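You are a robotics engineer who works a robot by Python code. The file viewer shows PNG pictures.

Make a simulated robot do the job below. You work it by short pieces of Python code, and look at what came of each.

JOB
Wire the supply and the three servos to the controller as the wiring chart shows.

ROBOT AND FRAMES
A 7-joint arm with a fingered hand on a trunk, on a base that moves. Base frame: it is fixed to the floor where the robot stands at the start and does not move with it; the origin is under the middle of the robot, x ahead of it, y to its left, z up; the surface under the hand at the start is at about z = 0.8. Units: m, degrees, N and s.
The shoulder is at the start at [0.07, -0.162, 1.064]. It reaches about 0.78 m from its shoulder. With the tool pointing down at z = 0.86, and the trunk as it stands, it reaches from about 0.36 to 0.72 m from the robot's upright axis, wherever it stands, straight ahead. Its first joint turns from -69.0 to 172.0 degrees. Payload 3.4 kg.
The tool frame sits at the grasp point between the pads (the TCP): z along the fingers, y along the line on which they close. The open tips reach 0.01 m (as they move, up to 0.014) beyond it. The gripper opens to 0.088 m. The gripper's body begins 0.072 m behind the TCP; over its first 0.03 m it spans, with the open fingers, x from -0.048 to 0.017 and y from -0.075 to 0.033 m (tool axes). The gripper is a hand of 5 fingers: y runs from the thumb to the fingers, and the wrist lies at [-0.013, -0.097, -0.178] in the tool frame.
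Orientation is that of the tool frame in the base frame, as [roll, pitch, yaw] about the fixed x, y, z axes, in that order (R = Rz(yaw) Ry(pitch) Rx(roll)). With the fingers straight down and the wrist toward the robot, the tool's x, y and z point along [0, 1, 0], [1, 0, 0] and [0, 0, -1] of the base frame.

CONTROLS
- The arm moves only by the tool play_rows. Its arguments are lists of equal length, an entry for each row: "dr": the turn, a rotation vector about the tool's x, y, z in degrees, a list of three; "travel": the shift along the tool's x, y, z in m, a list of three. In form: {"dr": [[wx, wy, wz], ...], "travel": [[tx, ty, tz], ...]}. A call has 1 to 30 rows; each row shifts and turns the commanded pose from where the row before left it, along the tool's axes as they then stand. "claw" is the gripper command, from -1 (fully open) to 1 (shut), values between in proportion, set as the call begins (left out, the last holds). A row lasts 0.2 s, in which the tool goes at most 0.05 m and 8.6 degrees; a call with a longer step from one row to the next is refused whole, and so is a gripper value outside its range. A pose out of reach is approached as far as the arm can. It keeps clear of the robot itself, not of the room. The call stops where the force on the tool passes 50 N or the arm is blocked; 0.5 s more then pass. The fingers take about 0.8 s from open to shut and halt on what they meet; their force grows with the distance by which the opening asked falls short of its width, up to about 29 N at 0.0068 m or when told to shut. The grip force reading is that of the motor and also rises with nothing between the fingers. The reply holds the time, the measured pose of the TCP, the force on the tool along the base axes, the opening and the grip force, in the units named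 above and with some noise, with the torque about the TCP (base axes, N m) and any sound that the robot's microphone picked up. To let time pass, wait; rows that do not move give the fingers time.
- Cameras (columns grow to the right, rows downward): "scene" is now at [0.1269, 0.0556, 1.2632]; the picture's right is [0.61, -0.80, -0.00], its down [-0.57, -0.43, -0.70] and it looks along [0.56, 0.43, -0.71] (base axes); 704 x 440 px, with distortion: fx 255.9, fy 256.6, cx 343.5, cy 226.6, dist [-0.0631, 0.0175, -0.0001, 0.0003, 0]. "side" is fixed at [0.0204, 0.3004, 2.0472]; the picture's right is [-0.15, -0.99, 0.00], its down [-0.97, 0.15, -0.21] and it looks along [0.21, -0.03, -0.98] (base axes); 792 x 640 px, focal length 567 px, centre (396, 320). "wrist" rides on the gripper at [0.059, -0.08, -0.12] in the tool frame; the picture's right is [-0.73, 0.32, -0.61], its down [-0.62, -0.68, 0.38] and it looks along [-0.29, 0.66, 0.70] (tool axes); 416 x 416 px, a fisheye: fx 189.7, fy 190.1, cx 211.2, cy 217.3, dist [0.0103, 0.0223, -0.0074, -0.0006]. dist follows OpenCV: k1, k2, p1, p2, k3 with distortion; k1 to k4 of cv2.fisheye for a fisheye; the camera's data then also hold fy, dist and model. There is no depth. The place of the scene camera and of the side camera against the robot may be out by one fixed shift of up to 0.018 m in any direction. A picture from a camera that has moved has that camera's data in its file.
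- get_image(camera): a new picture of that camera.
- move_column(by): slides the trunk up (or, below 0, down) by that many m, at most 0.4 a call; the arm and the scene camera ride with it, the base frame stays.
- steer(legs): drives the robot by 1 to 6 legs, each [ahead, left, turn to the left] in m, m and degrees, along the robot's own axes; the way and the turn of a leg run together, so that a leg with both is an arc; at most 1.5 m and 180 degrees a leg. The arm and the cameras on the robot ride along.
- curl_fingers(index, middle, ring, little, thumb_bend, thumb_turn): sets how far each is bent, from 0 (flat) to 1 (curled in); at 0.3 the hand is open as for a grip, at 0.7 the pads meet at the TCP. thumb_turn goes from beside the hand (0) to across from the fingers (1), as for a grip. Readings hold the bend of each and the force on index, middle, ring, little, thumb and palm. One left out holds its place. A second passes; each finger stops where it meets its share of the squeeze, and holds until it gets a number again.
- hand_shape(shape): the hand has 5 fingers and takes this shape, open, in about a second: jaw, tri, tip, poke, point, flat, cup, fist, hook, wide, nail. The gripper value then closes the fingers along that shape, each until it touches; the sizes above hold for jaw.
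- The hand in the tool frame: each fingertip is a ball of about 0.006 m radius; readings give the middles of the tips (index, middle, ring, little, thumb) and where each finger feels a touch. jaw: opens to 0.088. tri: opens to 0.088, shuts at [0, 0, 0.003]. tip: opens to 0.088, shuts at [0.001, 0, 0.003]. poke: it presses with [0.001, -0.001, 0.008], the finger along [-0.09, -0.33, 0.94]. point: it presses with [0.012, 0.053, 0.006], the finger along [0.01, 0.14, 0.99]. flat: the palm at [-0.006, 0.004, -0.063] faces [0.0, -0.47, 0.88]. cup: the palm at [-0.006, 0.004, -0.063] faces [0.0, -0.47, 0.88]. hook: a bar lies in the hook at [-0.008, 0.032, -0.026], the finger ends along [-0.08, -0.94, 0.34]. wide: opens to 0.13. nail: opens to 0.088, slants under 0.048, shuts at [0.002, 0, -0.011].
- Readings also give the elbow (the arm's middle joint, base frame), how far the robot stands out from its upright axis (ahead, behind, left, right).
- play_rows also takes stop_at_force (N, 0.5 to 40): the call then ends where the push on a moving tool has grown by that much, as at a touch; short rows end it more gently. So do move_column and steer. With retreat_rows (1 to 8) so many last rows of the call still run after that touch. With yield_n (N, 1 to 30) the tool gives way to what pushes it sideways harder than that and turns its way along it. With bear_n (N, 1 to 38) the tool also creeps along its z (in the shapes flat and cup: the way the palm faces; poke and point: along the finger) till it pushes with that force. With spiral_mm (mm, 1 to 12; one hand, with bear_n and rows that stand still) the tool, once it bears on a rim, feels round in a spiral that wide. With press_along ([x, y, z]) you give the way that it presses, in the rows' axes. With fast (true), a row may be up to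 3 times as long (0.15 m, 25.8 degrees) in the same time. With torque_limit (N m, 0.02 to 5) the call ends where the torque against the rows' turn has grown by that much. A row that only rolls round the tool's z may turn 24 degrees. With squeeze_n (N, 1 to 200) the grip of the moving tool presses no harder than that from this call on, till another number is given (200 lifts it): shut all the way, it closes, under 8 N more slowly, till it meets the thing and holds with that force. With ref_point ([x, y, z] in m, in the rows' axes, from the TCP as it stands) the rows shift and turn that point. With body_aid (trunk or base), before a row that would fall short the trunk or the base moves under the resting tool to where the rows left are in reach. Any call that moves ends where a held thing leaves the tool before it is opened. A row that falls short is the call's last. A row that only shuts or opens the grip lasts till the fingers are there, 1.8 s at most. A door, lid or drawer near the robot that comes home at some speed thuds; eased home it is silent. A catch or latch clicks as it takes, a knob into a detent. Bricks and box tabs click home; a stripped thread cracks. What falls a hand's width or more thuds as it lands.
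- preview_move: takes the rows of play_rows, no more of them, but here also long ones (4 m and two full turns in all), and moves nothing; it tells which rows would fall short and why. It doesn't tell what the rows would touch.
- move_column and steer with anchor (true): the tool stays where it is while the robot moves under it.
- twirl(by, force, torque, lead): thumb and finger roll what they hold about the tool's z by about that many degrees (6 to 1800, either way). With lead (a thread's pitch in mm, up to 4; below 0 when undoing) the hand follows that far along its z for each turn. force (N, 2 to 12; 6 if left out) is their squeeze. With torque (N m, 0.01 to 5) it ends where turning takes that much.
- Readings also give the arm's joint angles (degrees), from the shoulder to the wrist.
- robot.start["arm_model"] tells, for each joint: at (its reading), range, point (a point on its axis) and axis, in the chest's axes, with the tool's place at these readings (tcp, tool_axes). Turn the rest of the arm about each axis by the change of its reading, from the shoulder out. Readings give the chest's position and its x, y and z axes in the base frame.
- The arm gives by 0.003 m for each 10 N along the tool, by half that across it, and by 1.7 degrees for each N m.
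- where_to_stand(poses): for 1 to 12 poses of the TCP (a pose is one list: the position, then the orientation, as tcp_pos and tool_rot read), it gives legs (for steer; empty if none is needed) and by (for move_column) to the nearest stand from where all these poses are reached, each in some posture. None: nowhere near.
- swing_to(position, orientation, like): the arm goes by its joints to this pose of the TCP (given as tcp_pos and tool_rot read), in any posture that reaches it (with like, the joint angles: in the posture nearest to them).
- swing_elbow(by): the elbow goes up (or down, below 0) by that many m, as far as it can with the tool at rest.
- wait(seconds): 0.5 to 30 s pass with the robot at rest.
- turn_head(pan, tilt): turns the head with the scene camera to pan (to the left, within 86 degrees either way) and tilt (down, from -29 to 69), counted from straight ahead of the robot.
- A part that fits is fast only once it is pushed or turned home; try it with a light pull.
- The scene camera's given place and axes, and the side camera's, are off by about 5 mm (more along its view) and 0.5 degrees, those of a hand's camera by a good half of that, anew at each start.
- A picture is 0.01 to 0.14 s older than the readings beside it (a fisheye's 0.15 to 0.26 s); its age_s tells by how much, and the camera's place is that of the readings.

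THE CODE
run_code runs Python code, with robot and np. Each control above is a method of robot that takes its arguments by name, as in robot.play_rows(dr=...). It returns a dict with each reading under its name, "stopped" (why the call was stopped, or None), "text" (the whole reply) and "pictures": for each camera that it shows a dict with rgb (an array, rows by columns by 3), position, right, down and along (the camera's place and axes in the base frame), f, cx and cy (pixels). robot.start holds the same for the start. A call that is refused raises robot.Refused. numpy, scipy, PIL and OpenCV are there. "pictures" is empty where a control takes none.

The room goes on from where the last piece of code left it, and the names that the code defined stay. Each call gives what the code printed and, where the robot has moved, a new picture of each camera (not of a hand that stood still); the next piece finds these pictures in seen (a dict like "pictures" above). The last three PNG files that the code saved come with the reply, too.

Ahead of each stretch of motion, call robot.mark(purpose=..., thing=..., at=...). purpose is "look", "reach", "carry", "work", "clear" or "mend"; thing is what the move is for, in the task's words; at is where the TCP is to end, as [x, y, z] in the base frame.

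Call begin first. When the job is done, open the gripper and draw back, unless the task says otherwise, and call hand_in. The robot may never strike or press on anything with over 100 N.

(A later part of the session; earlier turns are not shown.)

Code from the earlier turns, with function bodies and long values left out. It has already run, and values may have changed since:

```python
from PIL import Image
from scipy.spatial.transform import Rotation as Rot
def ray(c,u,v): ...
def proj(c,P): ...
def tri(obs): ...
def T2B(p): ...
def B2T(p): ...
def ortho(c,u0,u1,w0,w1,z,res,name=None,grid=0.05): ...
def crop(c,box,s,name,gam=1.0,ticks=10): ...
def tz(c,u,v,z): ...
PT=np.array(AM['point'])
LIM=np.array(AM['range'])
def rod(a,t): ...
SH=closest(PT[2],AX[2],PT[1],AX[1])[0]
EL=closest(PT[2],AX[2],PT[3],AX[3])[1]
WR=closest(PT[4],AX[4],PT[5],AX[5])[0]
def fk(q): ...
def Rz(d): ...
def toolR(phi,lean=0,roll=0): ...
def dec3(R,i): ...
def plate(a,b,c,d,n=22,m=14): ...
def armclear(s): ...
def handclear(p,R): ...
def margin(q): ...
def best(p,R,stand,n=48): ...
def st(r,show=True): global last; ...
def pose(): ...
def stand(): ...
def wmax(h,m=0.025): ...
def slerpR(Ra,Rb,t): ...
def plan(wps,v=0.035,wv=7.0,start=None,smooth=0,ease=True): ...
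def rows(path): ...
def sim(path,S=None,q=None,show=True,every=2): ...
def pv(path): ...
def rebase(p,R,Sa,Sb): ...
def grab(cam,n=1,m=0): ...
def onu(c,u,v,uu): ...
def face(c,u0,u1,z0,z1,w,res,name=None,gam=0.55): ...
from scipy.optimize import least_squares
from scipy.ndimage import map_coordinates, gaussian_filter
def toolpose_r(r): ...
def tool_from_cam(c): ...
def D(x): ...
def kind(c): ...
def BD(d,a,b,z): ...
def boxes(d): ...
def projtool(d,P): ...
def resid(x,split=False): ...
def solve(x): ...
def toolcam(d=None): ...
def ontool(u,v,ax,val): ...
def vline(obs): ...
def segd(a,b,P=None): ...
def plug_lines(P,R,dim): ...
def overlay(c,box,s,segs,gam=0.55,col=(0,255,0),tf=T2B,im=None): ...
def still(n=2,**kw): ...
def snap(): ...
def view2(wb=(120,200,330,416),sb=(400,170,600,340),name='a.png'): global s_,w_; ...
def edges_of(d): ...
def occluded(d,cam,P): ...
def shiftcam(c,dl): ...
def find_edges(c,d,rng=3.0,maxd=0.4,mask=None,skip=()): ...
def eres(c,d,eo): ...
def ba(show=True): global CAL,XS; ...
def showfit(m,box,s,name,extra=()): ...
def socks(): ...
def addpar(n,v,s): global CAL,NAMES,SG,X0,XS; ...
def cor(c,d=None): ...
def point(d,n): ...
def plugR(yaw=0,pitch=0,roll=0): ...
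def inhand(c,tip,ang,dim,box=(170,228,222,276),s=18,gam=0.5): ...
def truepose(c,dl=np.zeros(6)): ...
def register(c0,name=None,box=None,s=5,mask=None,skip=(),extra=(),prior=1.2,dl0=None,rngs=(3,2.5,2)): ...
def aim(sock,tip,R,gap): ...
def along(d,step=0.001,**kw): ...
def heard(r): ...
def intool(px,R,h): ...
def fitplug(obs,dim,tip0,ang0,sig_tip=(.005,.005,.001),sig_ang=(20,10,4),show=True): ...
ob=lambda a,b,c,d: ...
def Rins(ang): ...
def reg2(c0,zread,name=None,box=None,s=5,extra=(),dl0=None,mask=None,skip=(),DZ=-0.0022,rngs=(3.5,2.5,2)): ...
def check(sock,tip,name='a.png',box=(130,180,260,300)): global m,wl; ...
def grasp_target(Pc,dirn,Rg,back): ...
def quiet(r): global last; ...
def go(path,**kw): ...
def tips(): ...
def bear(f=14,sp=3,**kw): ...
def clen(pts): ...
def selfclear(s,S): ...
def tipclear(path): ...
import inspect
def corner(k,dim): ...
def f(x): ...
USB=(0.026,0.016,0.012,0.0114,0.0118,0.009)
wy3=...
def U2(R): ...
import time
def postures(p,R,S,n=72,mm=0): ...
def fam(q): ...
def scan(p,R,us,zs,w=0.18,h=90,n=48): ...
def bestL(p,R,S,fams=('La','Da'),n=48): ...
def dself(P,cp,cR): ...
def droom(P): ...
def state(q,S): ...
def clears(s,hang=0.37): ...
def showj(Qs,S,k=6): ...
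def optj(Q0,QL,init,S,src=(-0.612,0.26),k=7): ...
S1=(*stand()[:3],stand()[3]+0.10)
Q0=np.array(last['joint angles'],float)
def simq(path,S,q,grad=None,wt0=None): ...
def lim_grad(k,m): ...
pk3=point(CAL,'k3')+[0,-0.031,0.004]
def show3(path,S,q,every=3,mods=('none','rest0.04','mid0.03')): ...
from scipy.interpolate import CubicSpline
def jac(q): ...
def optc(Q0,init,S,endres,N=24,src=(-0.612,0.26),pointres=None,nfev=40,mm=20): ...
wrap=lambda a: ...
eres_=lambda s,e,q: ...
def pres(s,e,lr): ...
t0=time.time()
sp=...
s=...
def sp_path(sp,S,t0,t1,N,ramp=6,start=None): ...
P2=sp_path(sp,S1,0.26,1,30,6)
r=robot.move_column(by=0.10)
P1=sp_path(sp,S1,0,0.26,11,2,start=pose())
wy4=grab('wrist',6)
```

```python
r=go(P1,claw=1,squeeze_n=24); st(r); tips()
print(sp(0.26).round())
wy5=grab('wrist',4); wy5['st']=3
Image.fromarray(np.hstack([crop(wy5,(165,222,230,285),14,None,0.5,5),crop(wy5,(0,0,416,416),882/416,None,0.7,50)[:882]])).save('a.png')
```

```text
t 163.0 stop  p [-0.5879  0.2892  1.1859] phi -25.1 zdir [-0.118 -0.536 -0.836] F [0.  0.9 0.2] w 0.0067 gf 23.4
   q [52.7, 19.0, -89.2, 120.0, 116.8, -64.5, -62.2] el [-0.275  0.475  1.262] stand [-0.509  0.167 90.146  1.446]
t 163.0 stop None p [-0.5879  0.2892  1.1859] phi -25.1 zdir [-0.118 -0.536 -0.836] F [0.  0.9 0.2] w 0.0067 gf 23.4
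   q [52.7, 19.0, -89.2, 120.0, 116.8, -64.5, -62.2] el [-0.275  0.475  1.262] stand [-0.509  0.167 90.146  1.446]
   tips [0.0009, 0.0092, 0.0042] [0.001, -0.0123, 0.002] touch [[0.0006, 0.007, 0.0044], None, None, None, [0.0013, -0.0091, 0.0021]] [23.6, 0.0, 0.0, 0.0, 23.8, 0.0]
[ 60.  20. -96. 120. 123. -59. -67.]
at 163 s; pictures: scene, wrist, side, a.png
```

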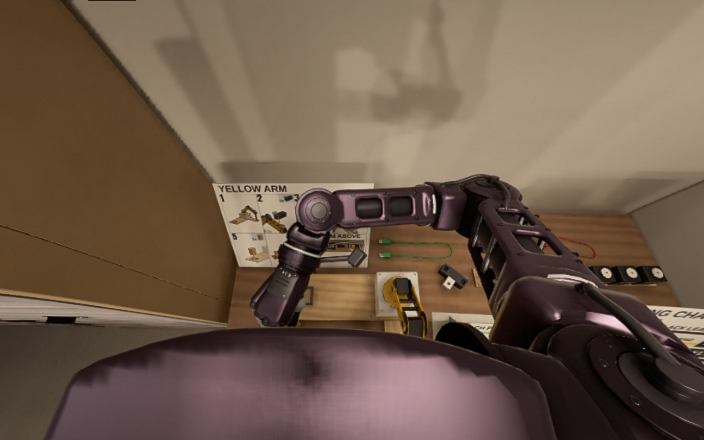

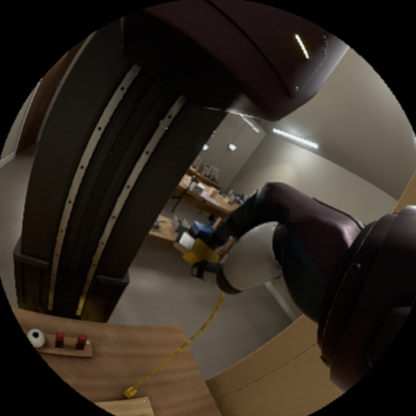

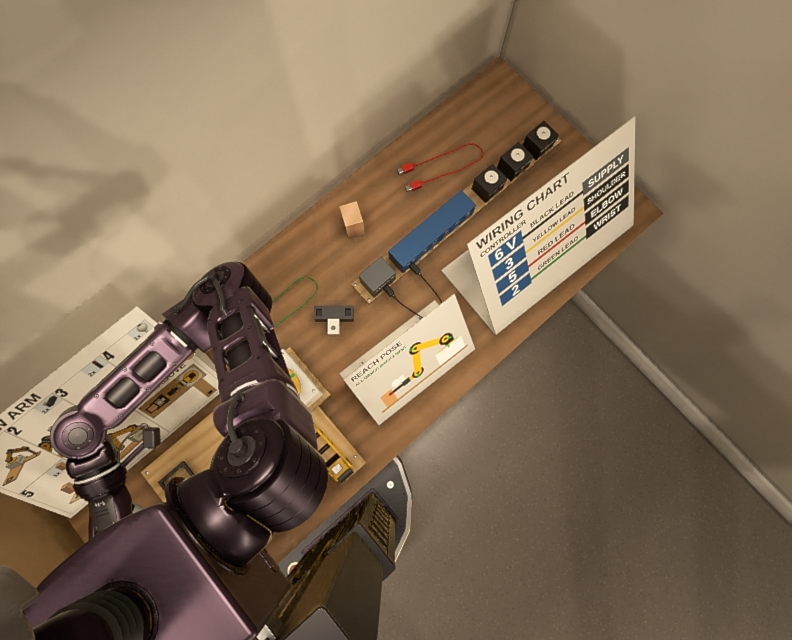

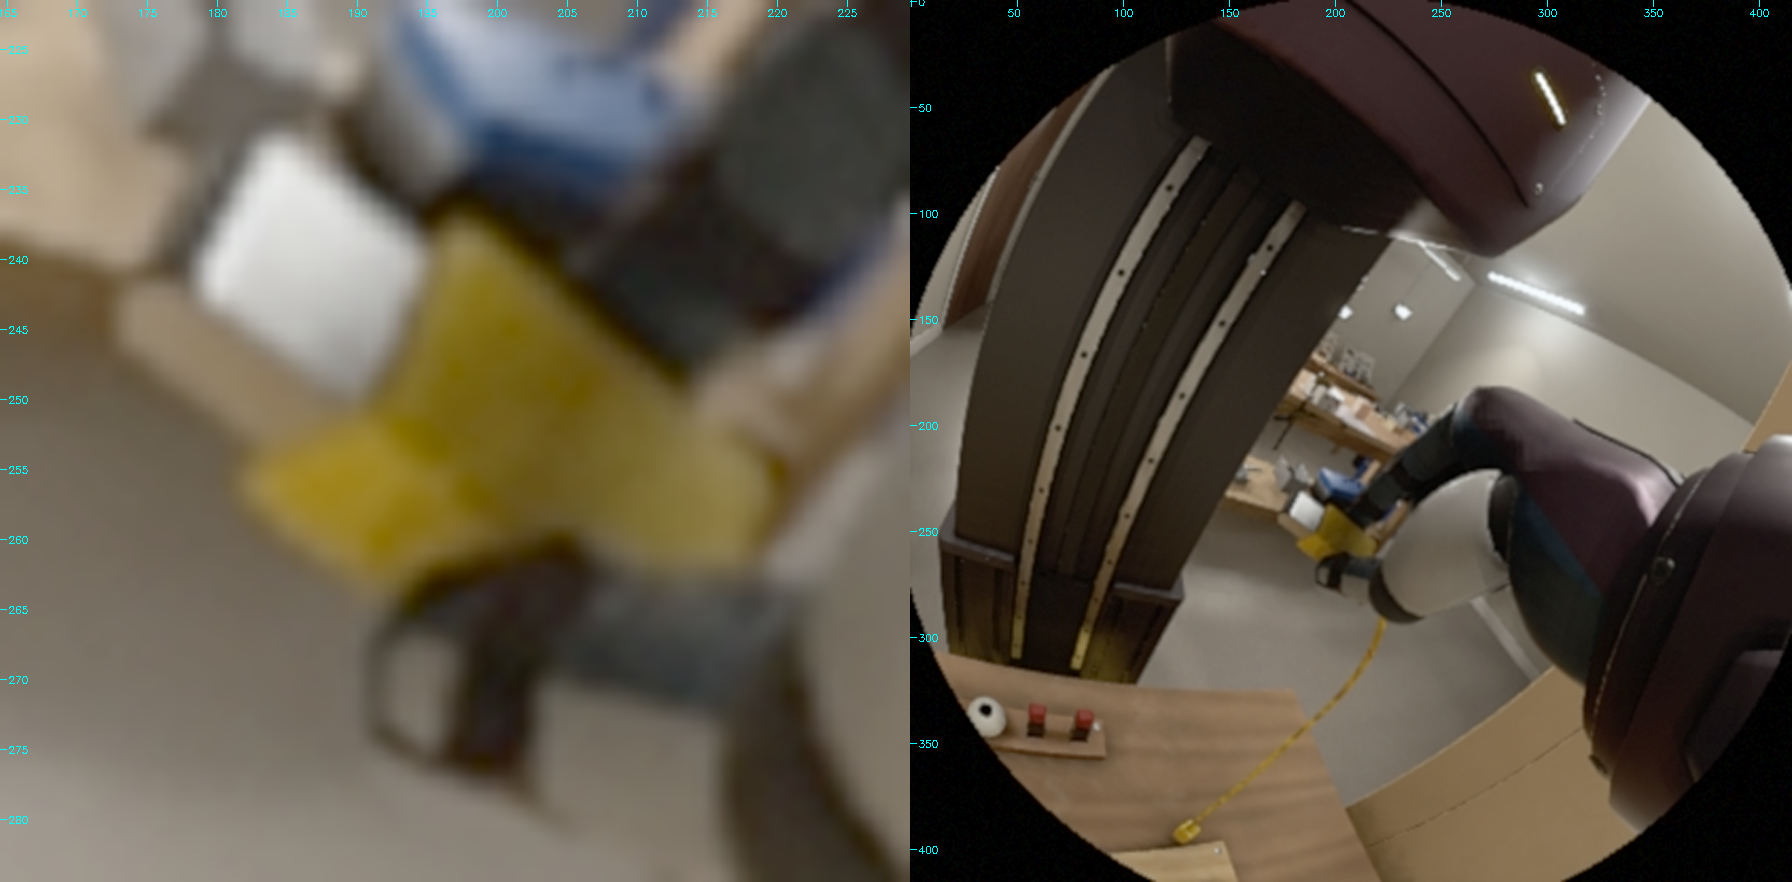

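```python
c=cor(wy5); p,R=pose(); print('exit',p-0.035*R[:,0])
for z in (0.81,0.83,0.85,0.87): print(z,tz(c,130,392,z).round(3))
w1=grab('wrist',1); w2=grab('wrist',1)
Image.fromarray(np.hstack([crop(wy5,(110,370,160,410),12,None,0.7,10),crop(w2,(110,370,160,410),12,None,0.7,10)])).save('a.png')
Qn=np.array(last['joint angles'],float)
P2=sp_path(sp,S1,0.26,1,30,6,start=pose()); e=show3(P2,stand(),Qn,every=3); pv(P2)
```

```text
exit [-0.6193  0.3039  1.1809]
0.81 [-0.639  0.326  0.81 ]
0.83 [-0.632  0.328  0.83 ]
0.85 [-0.625  0.331  0.85 ]
0.87 [-0.618  0.334  0.87 ]
largest step 0.74 of the limit
none min room 0.140 self 0.092 lead 0.105 0.102 at [ 9  4 14  3] margin 16 at 7 err 0.000 end [ 55.  95. -63. 112.  88. -60. -82.] [-0.04  0.24  1.46]
rest0.04 min room 0.140 self 0.092 lead 0.105 0.102 at [ 9  4 14  3] margin 9 at 10 err 0.000 end [ 45.  96. -54. 112.  89. -59. -82.] [-0.04  0.24  1.46]
     0 [-0.59  0.29  1.19] [ 52.  19. -87. 121. 116. -66. -61.] [-0.27  0.47  1.26] [0.206 0.113 0.208 0.102]
     3 [-0.58  0.32  1.22] [ 52.  22. -78. 123. 119. -69. -58.] [-0.26  0.48  1.27] [0.204 0.095 0.179 0.102]
     6 [-0.57  0.38  1.3 ] [ 58.  28. -63. 125. 126. -71. -54.] [-0.23  0.49  1.31] [0.162 0.108 0.154 0.102]
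     9 [-0.52  0.45  1.38] [ 63.  39. -47. 125. 130. -71. -49.] [-0.17  0.47  1.35] [0.14  0.139 0.131 0.102]
     12 [-0.45  0.49  1.42] [ 63.  55. -35. 125. 133. -71. -43.] [-0.11  0.42  1.38] [0.155 0.144 0.114 0.102]
     15 [-0.37  0.51  1.42] [ 53.  74. -25. 125. 135. -68. -45.] [-0.06  0.33  1.41] [0.184 0.18  0.109 0.103]
     18 [-0.28  0.53  1.38] [ 42.  96. -28. 123. 136. -57. -61.] [-0.04  0.24  1.48] [0.17  0.224 0.136 0.104]
     21 [-0.19  0.55  1.32] [ 44.  99. -40. 119. 119. -56. -69.] [-0.04  0.23  1.49] [0.152 0.22  0.15  0.106]
     24 [-0.12  0.56  1.26] [ 43.  97. -48. 115. 101. -57. -76.] [-0.04  0.24  1.47] [0.145 0.223 0.142 0.106]
     27 [-0.09  0.56  1.23] [ 44.  96. -52. 113.  91. -58. -81.] [-0.04  0.24  1.47] [0.145 0.225 0.142 0.107]
mid0.03 min room 0.140 self 0.092 lead 0.105 0.102 at [ 9  4 14  3] margin 9 at 11 err 0.000 end [ 25.  98. -37. 112.  91. -55. -82.] [-0.04  0.25  1.48]
every row is in reach
fingertips at the last pose, as now bent (base frame): [[0.431, 0.372, 1.22], [0.409, 0.381, 1.269], [0.416, 0.391, 1.279], [0.421, 0.396, 1.287], [0.438, 0.357, 1.232]]
at 163 s; pictures: scene, wrist, side, a.png
```

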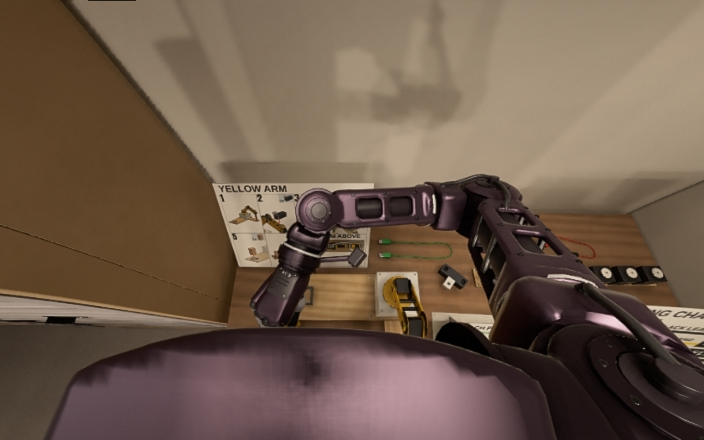

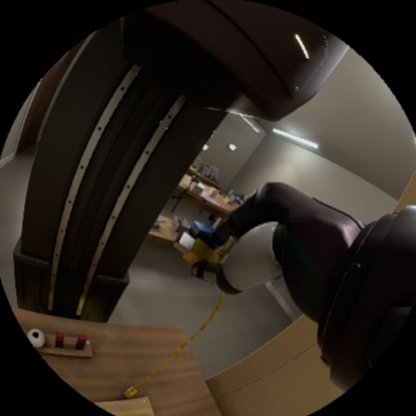

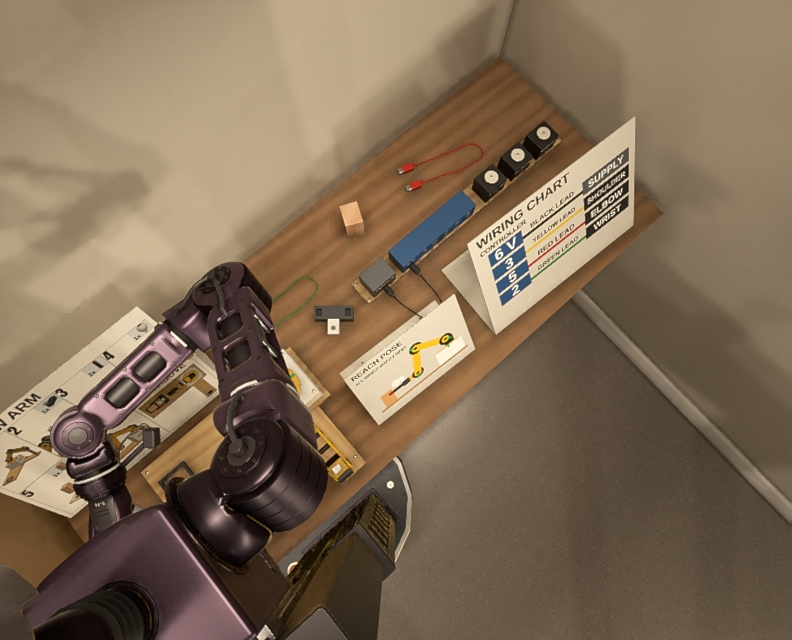

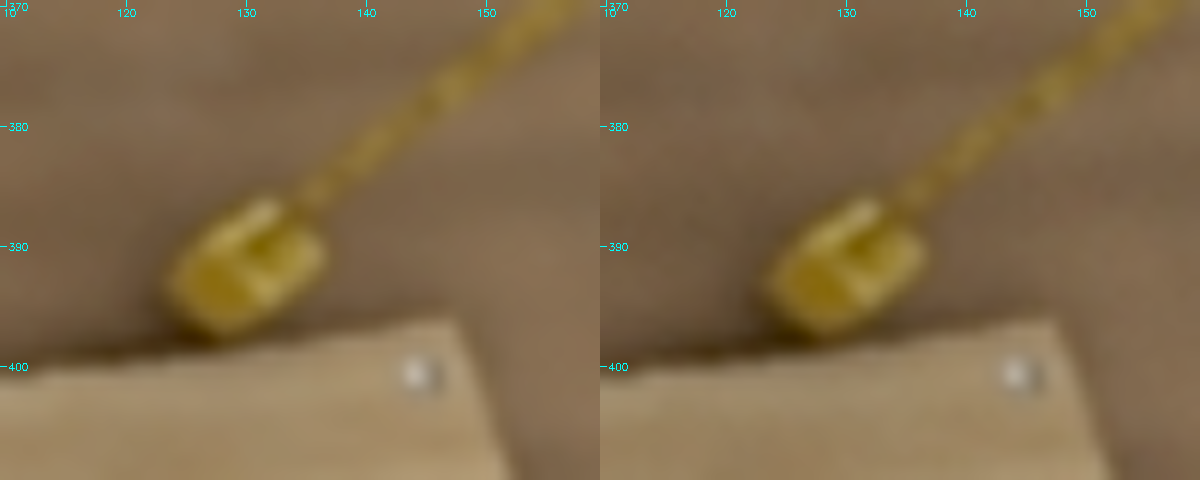

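```python
r=go(P2); st(r); tips()
p,R=pose(); print('exit',p-0.035*R[:,0],U2(R))
wy6=grab('wrist',1); wy6['st']=3; s6=grab('scene',1); d6=grab('side',1)
a=crop(wy6,(0,0,416,416),2,None,0.7,50); b=crop(s6,(420,150,540,290),832/140,None,0.7,10)
Image.fromarray(np.hstack([a,b[:832]])).save('a.png')
```

```text
t 170.4 stop  p [-0.0789  0.5625  1.2281] phi -80.5 zdir [ 0.521  0.394 -0.757] F [ 0.5 -0.1 -0.1] w 0.0066 gf 23.8
   q [48.2, 95.5, -56.3, 113.3, 87.9, -59.6, -79.9] el [-0.039  0.24   1.462] stand [-0.507  0.167 90.146  1.446]
t 170.4 stop None p [-0.0789  0.5625  1.2281] phi -80.5 zdir [ 0.521  0.394 -0.757] F [ 0.5 -0.1 -0.1] w 0.0066 gf 23.8
   q [48.2, 95.5, -56.3, 113.3, 87.9, -59.6, -79.9] el [-0.039  0.24   1.462] stand [-0.507  0.167 90.146  1.446]
   tips [0.0009, 0.0092, 0.0042] [0.0008, -0.0127, 0.0015] touch [[0.0016, 0.0078, 0.0042], None, None, None, [-0.0001, -0.009, 0.0017]] [23.9, 0.0, 0.0, 0.0, 23.7, 0.1]
exit [-0.0843  0.5946  1.2411] 134.90000000000003
at 172 s; pictures: scene, wrist, side, a.png
```

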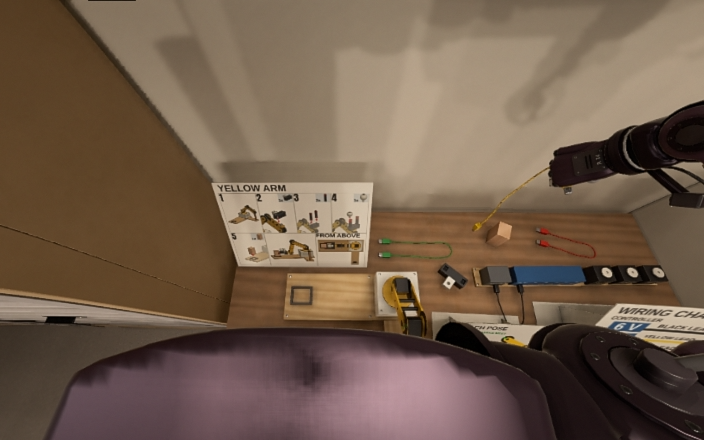

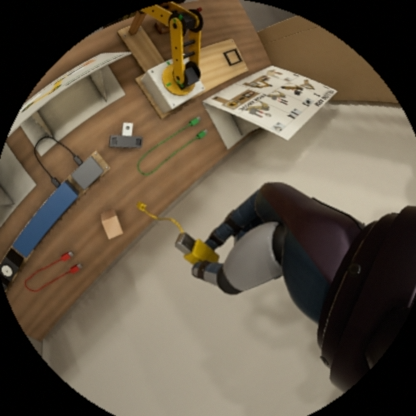

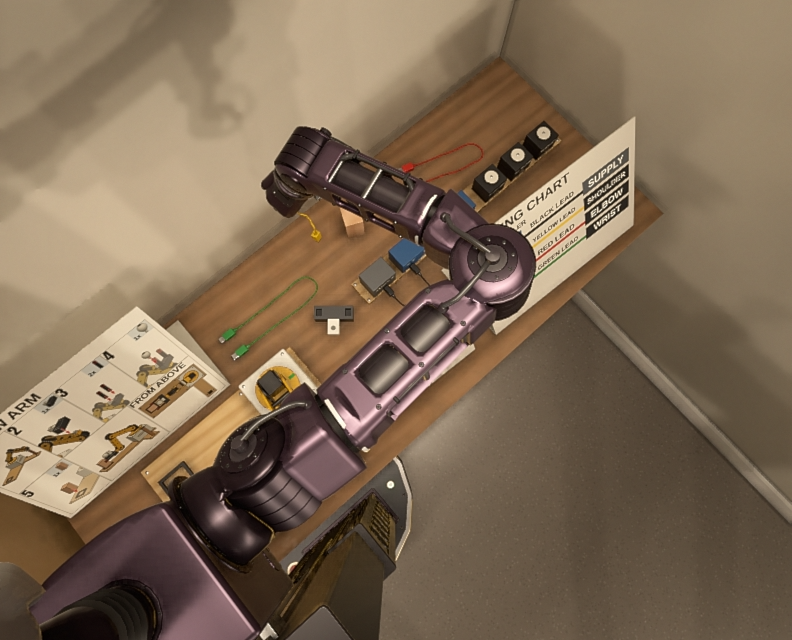

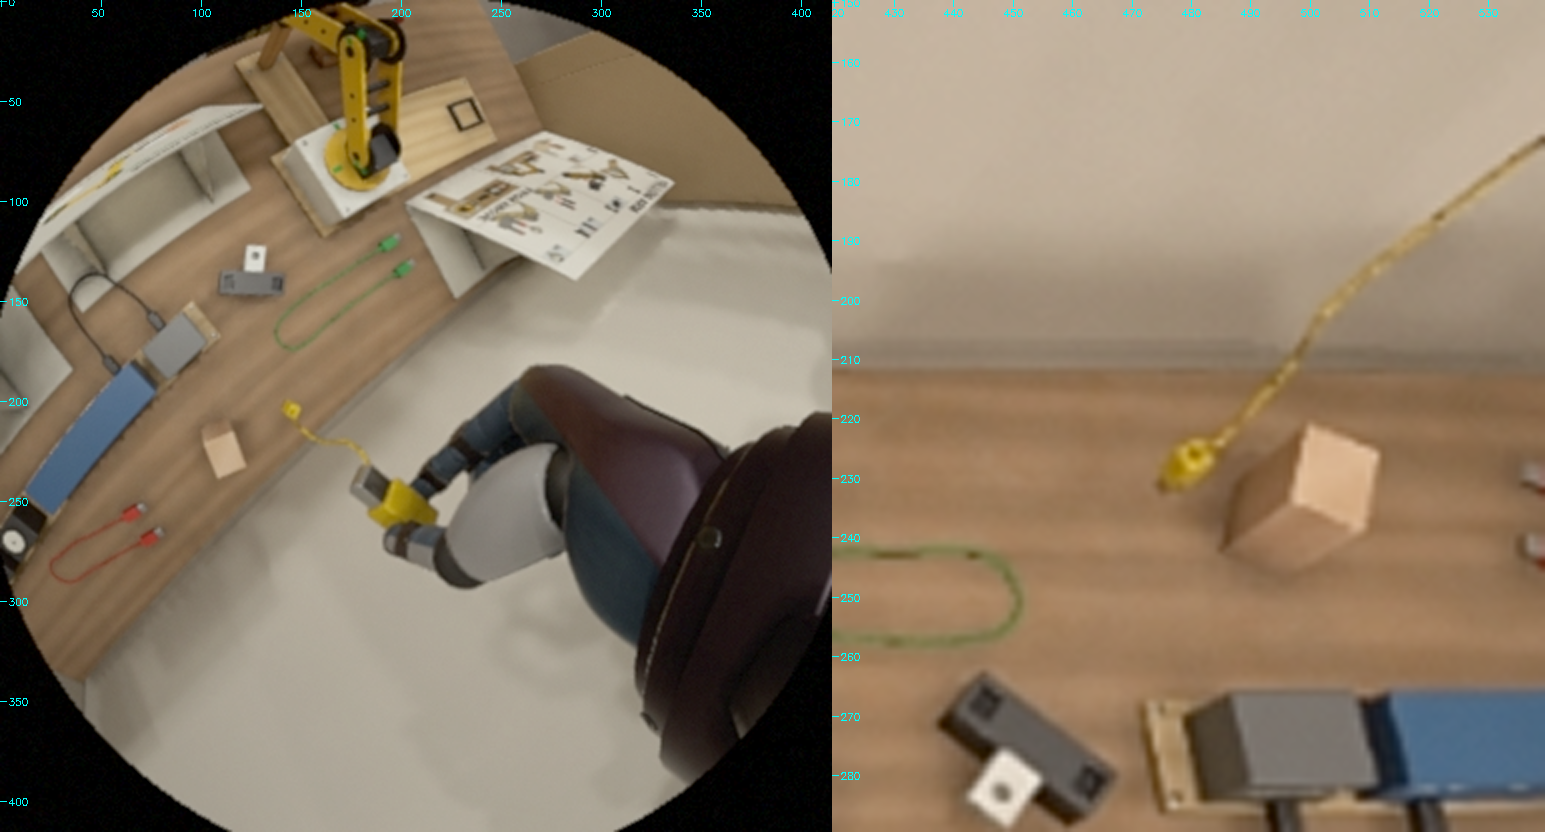

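```python
def ycent(c,box):
    x0,y0,x1,y1=box; im=c['rgb'][y0:y1,x0:x1].astype(float); m=np.clip((np.minimum(im[...,0],im[...,1]*1.15)-im[...,2])/(im[...,0]+1)-0.5,0,None); m=gaussian_filter(m,1.5); j,i=np.unravel_index(m.argmax(),m.shape); w=m*(m>0.6*m.max())*(np.hypot(*(np.mgrid[:m.shape[0],:m.shape[1]]-np.array([j,i])[:,None,None]))<6)
    yy,xx=np.mgrid[:m.shape[0],:m.shape[1]]; return np.array([x0+(w*xx).sum()/w.sum(),y0+(w*yy).sum()/w.sum()])
Ws=[];Ss=[];Ds=[]
for i in range(4):
    w_=grab('wrist');s_=grab('scene');d_=grab('side'); Ws.append(w_);Ss.append(s_);Ds.append(d_)
    a,b,c=ycent(w_,(120,180,170,230)),ycent(s_,(455,205,500,245)),ycent(d_,(295,215,335,255))
    P,e=tri([(cor(w_),*a),(cor(s_),*b),(cor(d_),*c)]); print(a.round(1),b.round(1),c.round(1),B2T(P).round(3),np.round(e,4))
print(robot.get_image(camera='wrist')['text'][:60])
Image.fromarray(np.hstack([crop(Ws[-1],(130,190,162,222),20,None,0.9,5),crop(Ss[-1],(464,212,496,244),20,None,0.9,5),crop(Ds[-1],(300,219,332,251),20,None,0.9,5)])).save('a.png')
```

```text
[138.9 205.6] [477.6 227.2] [318.  235.8] [-0.069  0.617  0.88 ] [0.001  0.0016 0.0016]
[138.9 205.5] [477.6 227.2] [318.  235.7] [-0.07   0.617  0.88 ] [0.0009 0.0016 0.0016]
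[138.9 205.5] [477.5 227.2] [318.  235.6] [-0.07   0.617  0.88 ] [0.0008 0.0015 0.0016]
[138.9 205.5] [477.6 227.1] [318.  235.7] [-0.07   0.617  0.88 ] [0.0009 0.0015 0.0015]
taken
at 174 s; pictures: a.png
```

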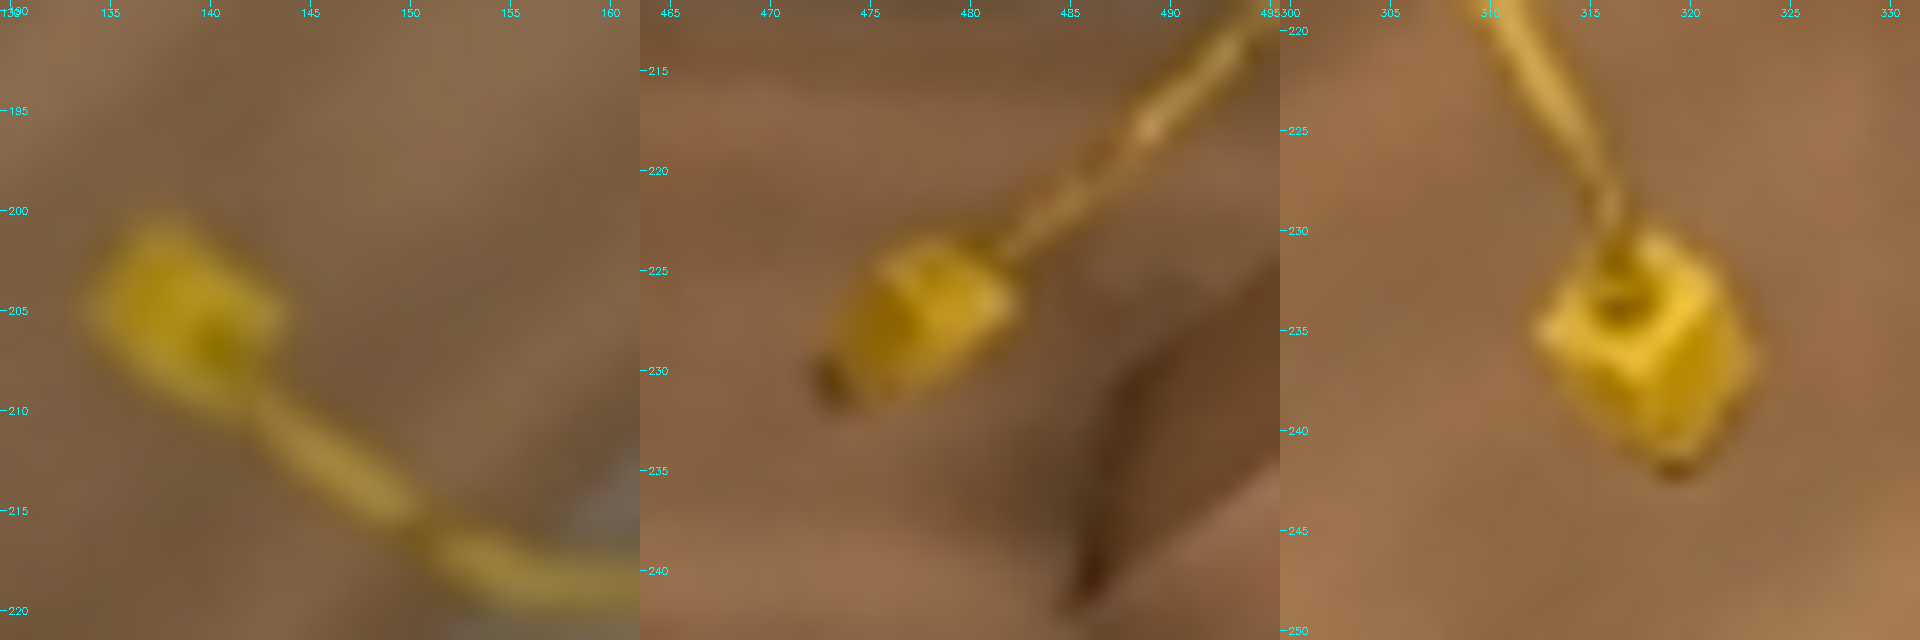

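```python
def hangfit(cs,boxes,P,angs,tilt=(0,0),s=14,name='a.png'):
    rows_=[]
    for c,b in zip(cs,boxes):
        c=cor(c); q=ycent(c,b); q0_=proj(c,T2B(P)[None])[0]; bx=(int(q[0])-14,int(q[1])-14,int(q[0])+14,int(q[1])+14)
        dist=np.linalg.norm(c['position']-T2B(P)); Pc=B2T(c['position']+ray(c,*q)*dist); row=[crop(c,bx,s,None,1.0,0)]
        for a in angs:
            x=np.array([tilt[0],tilt[1],-1.]); x/=np.linalg.norm(x); up=Rz(a)[:,0]; up=up-x*(up@x); up/=np.linalg.norm(up)
            Rp=np.stack([x,np.cross(up,x),up],1); seg=plug_lines(Pc,Rp,USB)[:12]
            seg=[(a_,b_) for a_,b_ in seg if (a_-Pc)@x<0 and (b_-Pc)@x<0]+[(a_,b_) for a_,b_ in seg if (a_-Pc)@x*((b_-Pc)@x)<0]
            row.append(overlay(c,np.array(bx),s,seg,im=crop(c,bx,s,None,1.0,0)))
        rows_.append(np.hstack(row))
    Image.fromarray(np.vstack(rows_)).save(name)
r=robot.wait(seconds=2); st(r,False)
BX=[(120,180,170,230),(455,205,500,245),(295,215,335,255)]
cs=[grab('wrist'),grab('scene'),grab('side')]
P,e=tri([(cor(c),*ycent(c,b)) for c,b in zip(cs,BX)]); P=B2T(P); print(P,np.round(e,4))
hangfit(cs,BX,P,[85,110,135])
```

```text
[-0.0707  0.6162  0.881 ] [0.0011 0.001  0.0015]
at 178 s; pictures: scene, wrist, side, a.png
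```

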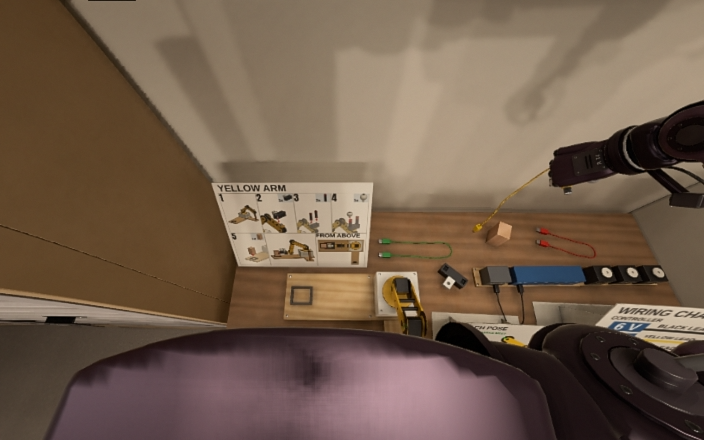

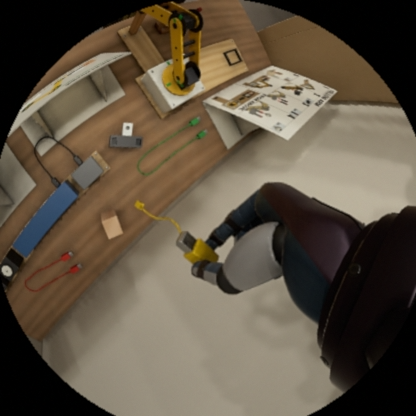

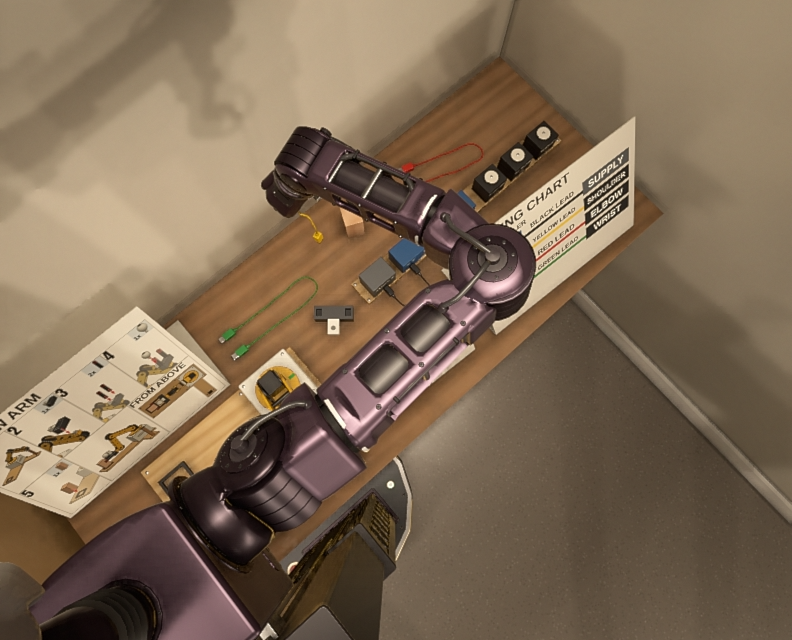

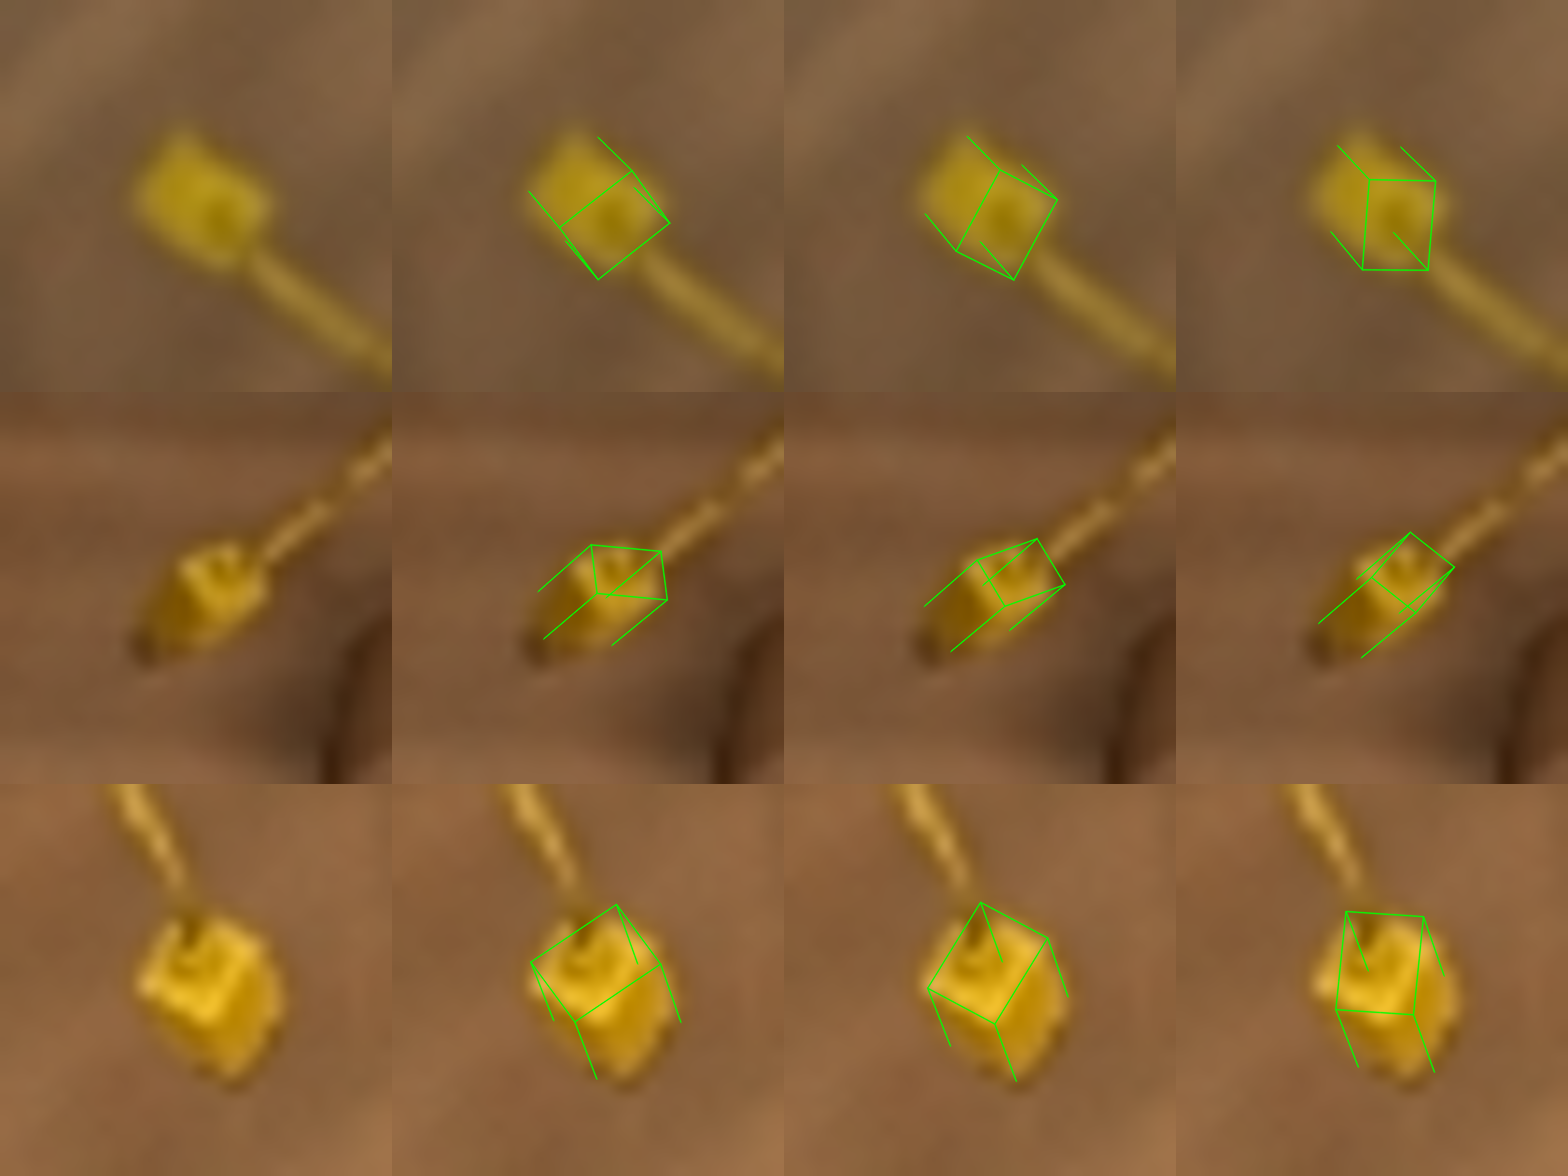

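```python
p,R=pose(); d=Rz(-58)[:,0]
PL=plan([(p+[0,0,-0.046],R),(p+0.022*d+[0,0,-0.059],R),(p+0.055*d+[0,0,-0.088],R),(p+0.09*d+[0,0,-0.15],R)],v=0.014,wv=6,smooth=5)
print(len(PL)); e=show3(PL,stand(),last['joint angles'],every=0)
r=go(PL); st(r)
wy7=grab('wrist',2); s7=grab('scene',2); d7=grab('side',2)
Image.fromarray(np.hstack([ortho(cor(c),-0.16,0.08,0.48,0.68,0.812,0.00038,None,0.02) for c in (wy7,s7,d7)])).save('a.png')
```

```text
16
none min room 0.146 self 0.220 lead 0.142 0.106 at [ 0  8  0 14] margin 23 at 0 err 0.000 end [ 34.  97. -79. 105.  86. -23. -91.] [-0.04  0.24  1.46]
rest0.04 min room 0.146 self 0.220 lead 0.142 0.106 at [ 0  9  0 14] margin 23 at 0 err 0.000 end [ 41.  97. -86. 105.  86. -24. -91.] [-0.04  0.23  1.45]
mid0.03 min room 0.146 self 0.221 lead 0.142 0.106 at [ 0  8  0 14] margin 24 at 0 err 0.000 end [ 24.  97. -71. 105.  87. -21. -91.] [-0.04  0.24  1.46]
t 185.5 stop  p [-0.0321  0.4842  1.0786] phi -80.6 zdir [ 0.52   0.391 -0.76 ] F [ 0.1 -0.3  0.6] w 0.0059 gf 24.4
   q [32.4, 97.5, -77.7, 105.6, 85.3, -23.2, -89.6] el [-0.039  0.237  1.459] stand [-0.506  0.167 90.146  1.446]
t 185.5 stop None p [-0.0321  0.4842  1.0786] phi -80.6 zdir [ 0.52   0.391 -0.76 ] F [ 0.1 -0.3  0.6] w 0.0059 gf 24.4
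   q [32.4, 97.5, -77.7, 105.6, 85.3, -23.2, -89.6] el [-0.039  0.237  1.459] stand [-0.506  0.167 90.146  1.446]
at 186 s; pictures: scene, wrist, side, a.png
```

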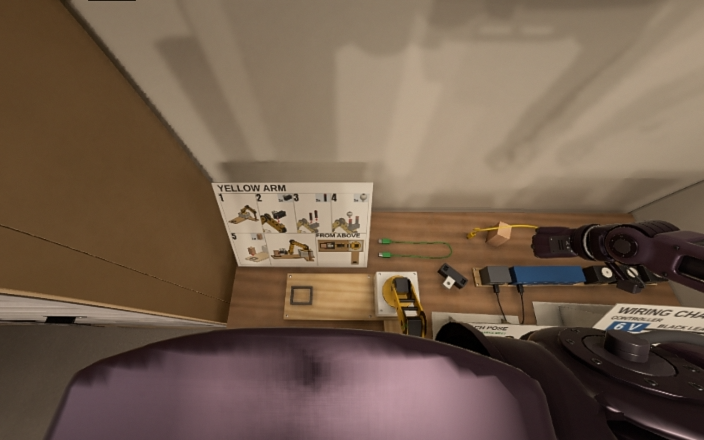

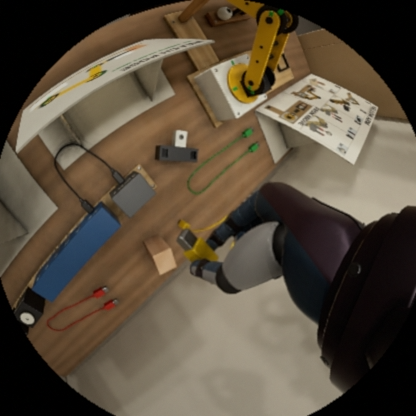

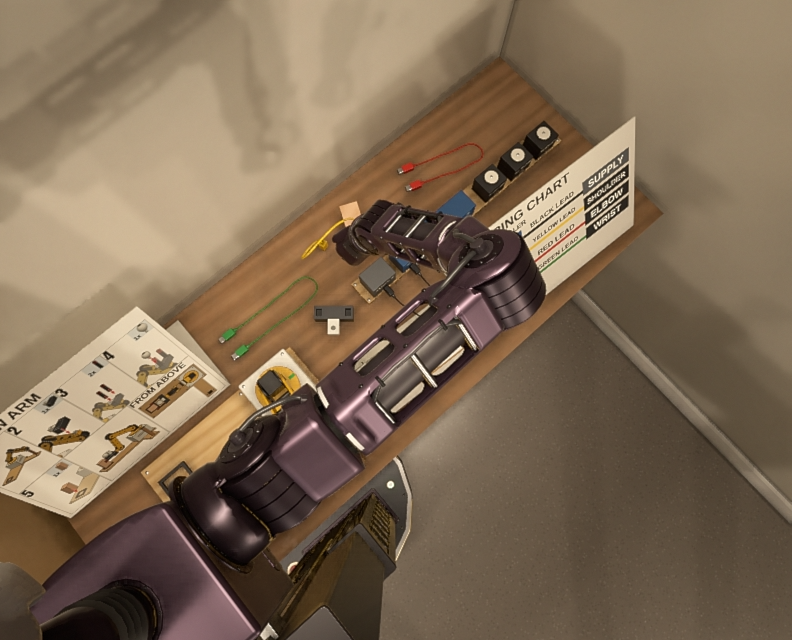

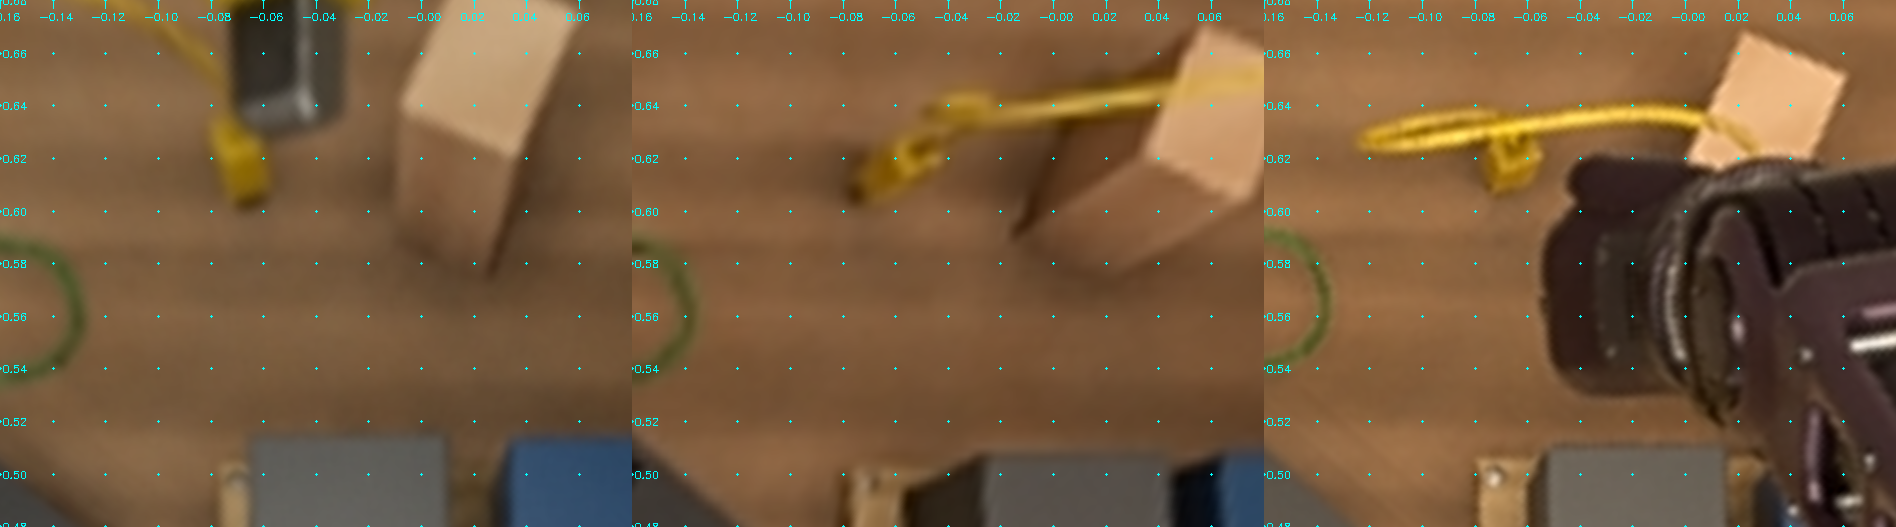

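```python
p,R=pose(); qn=last['joint angles']; S=stand()
for nm,R2 in [('same',R),('280,20,25',toolR(280,20,25)),('275,10,25',toolR(275,10,25)),('270,0,30',toolR(270,0,30)),('260,0,35',toolR(260,0,35)),('240,0,50',toolR(240,0,50))]:
    PT=plan([((0.005,0.36,1.07),R2)],v=0.02,wv=5)
    print(nm,round(U2(R2))); e=show3(PT,S,qn,every=0,mods=('rest0.04',))
print(U2(R))
```

```text
same 135
Traceback (most recent call last):
  File "code115", line 4, in <module>
    print(nm,round(U2(R2))); e=show3(PT,S,qn,every=0,mods=('rest0.04',))
                               ~~~~~^^^^^^^^^^^^^^^^^^^^^^^^^^^^^^^^^^^^
  File "code105", line 10, in show3
    o=simq(path,S,q,g); cl=np.array([clears(state(x[0],S))[:4] for x in o]); mg=[margin(x[0]) for x in o]
  File "code104", line 7, in simq
    f=fk(q); e=np.r_[pc-f['p'],0.2*Rot.from_matrix(Rc_@f['R'].T).as_rotvec()]
  File "code6", line 19, in fk
    ax.append(R@AX[i]); pt.append(R@PT[i]+t)
                                  ~^~~~~~
ValueError: setting an array element with a sequence. The requested array has an inhomogeneous shape after 2 dimensions. The detected shape was (2, 3) + inhomogeneous part.
at 186 s; pictures: none, as the robot has not moved
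```

```python
am=robot.start['arm_model']; print(type(am), am.keys() if isinstance(am,dict) else '')
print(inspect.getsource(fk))
J_=am['joints'] if isinstance(am,dict) and 'joints' in am else am
PT=np.array([j['point'] for j in J_],float); print(PT,SH,EL,WR)
s=state(np.array(last['joint angles'],float),stand()); print(s['p'],pose()[0])
```

```text
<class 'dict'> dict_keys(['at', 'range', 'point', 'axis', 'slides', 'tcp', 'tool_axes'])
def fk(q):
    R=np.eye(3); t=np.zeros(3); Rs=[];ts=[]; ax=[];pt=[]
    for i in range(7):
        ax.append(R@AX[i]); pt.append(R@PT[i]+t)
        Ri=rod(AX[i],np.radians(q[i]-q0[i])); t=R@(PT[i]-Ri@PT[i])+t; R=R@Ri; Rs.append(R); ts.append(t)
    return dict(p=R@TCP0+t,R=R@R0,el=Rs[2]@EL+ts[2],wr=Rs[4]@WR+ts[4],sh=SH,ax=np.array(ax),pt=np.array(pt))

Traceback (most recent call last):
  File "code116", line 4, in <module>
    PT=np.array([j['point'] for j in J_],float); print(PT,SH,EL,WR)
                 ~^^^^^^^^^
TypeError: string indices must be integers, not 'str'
at 186 s; pictures: none, as the robot has not moved
```

```python
PT=np.array(am['point'],float); print(PT,SH,EL,WR)
s=state(np.array(last['joint angles'],float),stand()); print(s['p'],pose()[0])
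p,R=pose(); qn=last['joint angles']; S=stand()
for nm,R2 in [('same',R),('280,20,25',toolR(280,20,25)),('275,10,25',toolR(275,10,25)),('270,0,30',toolR(270,0,30)),('260,0,35',toolR(260,0,35)),('240,0,50',toolR(240,0,50))]:
    pth=plan([((0.005,0.36,1.07),R2)],v=0.02,wv=5)
    print(nm,round(U2(R2)),end=' '); e=show3(pth,S,qn,every=0,mods=('rest0.04',))
```

```text
[[ 0.0697 -0.0928  0.0002]
 [ 0.0697 -0.1593  0.0004]
 [ 0.089  -0.2499 -0.0042]
 [ 0.1604 -0.456  -0.0051]
 [ 0.2366 -0.4238  0.0258]
 [ 0.3596 -0.3095  0.0835]
 [ 0.3927 -0.3097  0.0396]] [ 0.0696 -0.1593  0.0004] [ 0.1604 -0.456  -0.0051] [ 0.3596 -0.3096  0.0835]
[-0.0333  0.4857  1.0823] [-0.0321  0.4842  1.0786]
same 135 rest0.04 min room 0.075 self 0.194 lead 0.066 0.107 at [7 7 7 4] margin 31 at 7 err 0.000 end [  57.  111. -116.  106.  117.  -14. -134.] [-0.05  0.16  1.48]
280,20,25 135 rest0.04 min room 0.075 self 0.200 lead 0.064 0.107 at [7 7 7 0] margin 14 at 7 err 0.000 end [  58.  108. -113.   96.  134.  -34. -158.] [-0.05  0.17  1.47]
275,10,25 125 rest0.04 min room 0.077 self 0.208 lead 0.065 0.107 at [7 7 7 0] margin 39 at 7 err 0.000 end [  46.  105. -100.   98.  123.  -35. -133.] [-0.04  0.2   1.48]
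270,0,30 120 rest0.04 min room 0.078 self 0.215 lead 0.065 0.107 at [7 7 7 0] margin 39 at 0 err 0.000 end [  37.  103.  -89.  100.  105.  -39. -103.] [-0.04  0.21  1.48]
260,0,35 115 rest0.04 min room 0.078 self 0.216 lead 0.066 0.107 at [7 7 7 0] margin 38 at 2 err 0.000 end [ 34. 102. -87. 103.  93. -37. -81.] [-0.04  0.22  1.48]
240,0,50 110 rest0.04 min room 0.078 self 0.221 lead 0.066 0.107 at [10  4 10  0] margin 29 at 10 err 0.000 end [ 35.  97. -84. 106.  68. -52. -37.] [-0.04  0.23  1.46]
at 186 s; pictures: none, as the robot has not moved
```

```python
pth=plan([((0.005,0.365,1.065),toolR(270,0,30))],v=0.02,wv=5)
r=go(pth); st(r)
wy7=grab('wrist',2); s7=grab('scene',2); d7=grab('side',2)
Image.fromarray(np.hstack([ortho(cor(c),-0.16,0.08,0.48,0.68,0.812,0.00038,None,0.02) for c in (wy7,s7,d7)])).save('a.png')
```

```text
t 187.6 stop  p [0.0051 0.3641 1.0649] phi -90.1 zdir [ 0.498 -0.002 -0.867] F [-1.1 -0.2  0.1] w 0.0059 gf 23.8
   q [28.3, 101.8, -82.0, 99.7, 105.8, -37.3, -102.3] el [-0.043  0.224  1.477] stand [-0.506  0.166 90.146  1.444]
t 187.6 stop None p [0.0051 0.3641 1.0649] phi -90.1 zdir [ 0.498 -0.002 -0.867] F [-1.1 -0.2  0.1] w 0.0059 gf 23.8
   q [28.3, 101.8, -82.0, 99.7, 105.8, -37.3, -102.3] el [-0.043  0.224  1.477] stand [-0.506  0.166 90.146  1.444]
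at 188 s; pictures: scene, wrist, side, a.png
```

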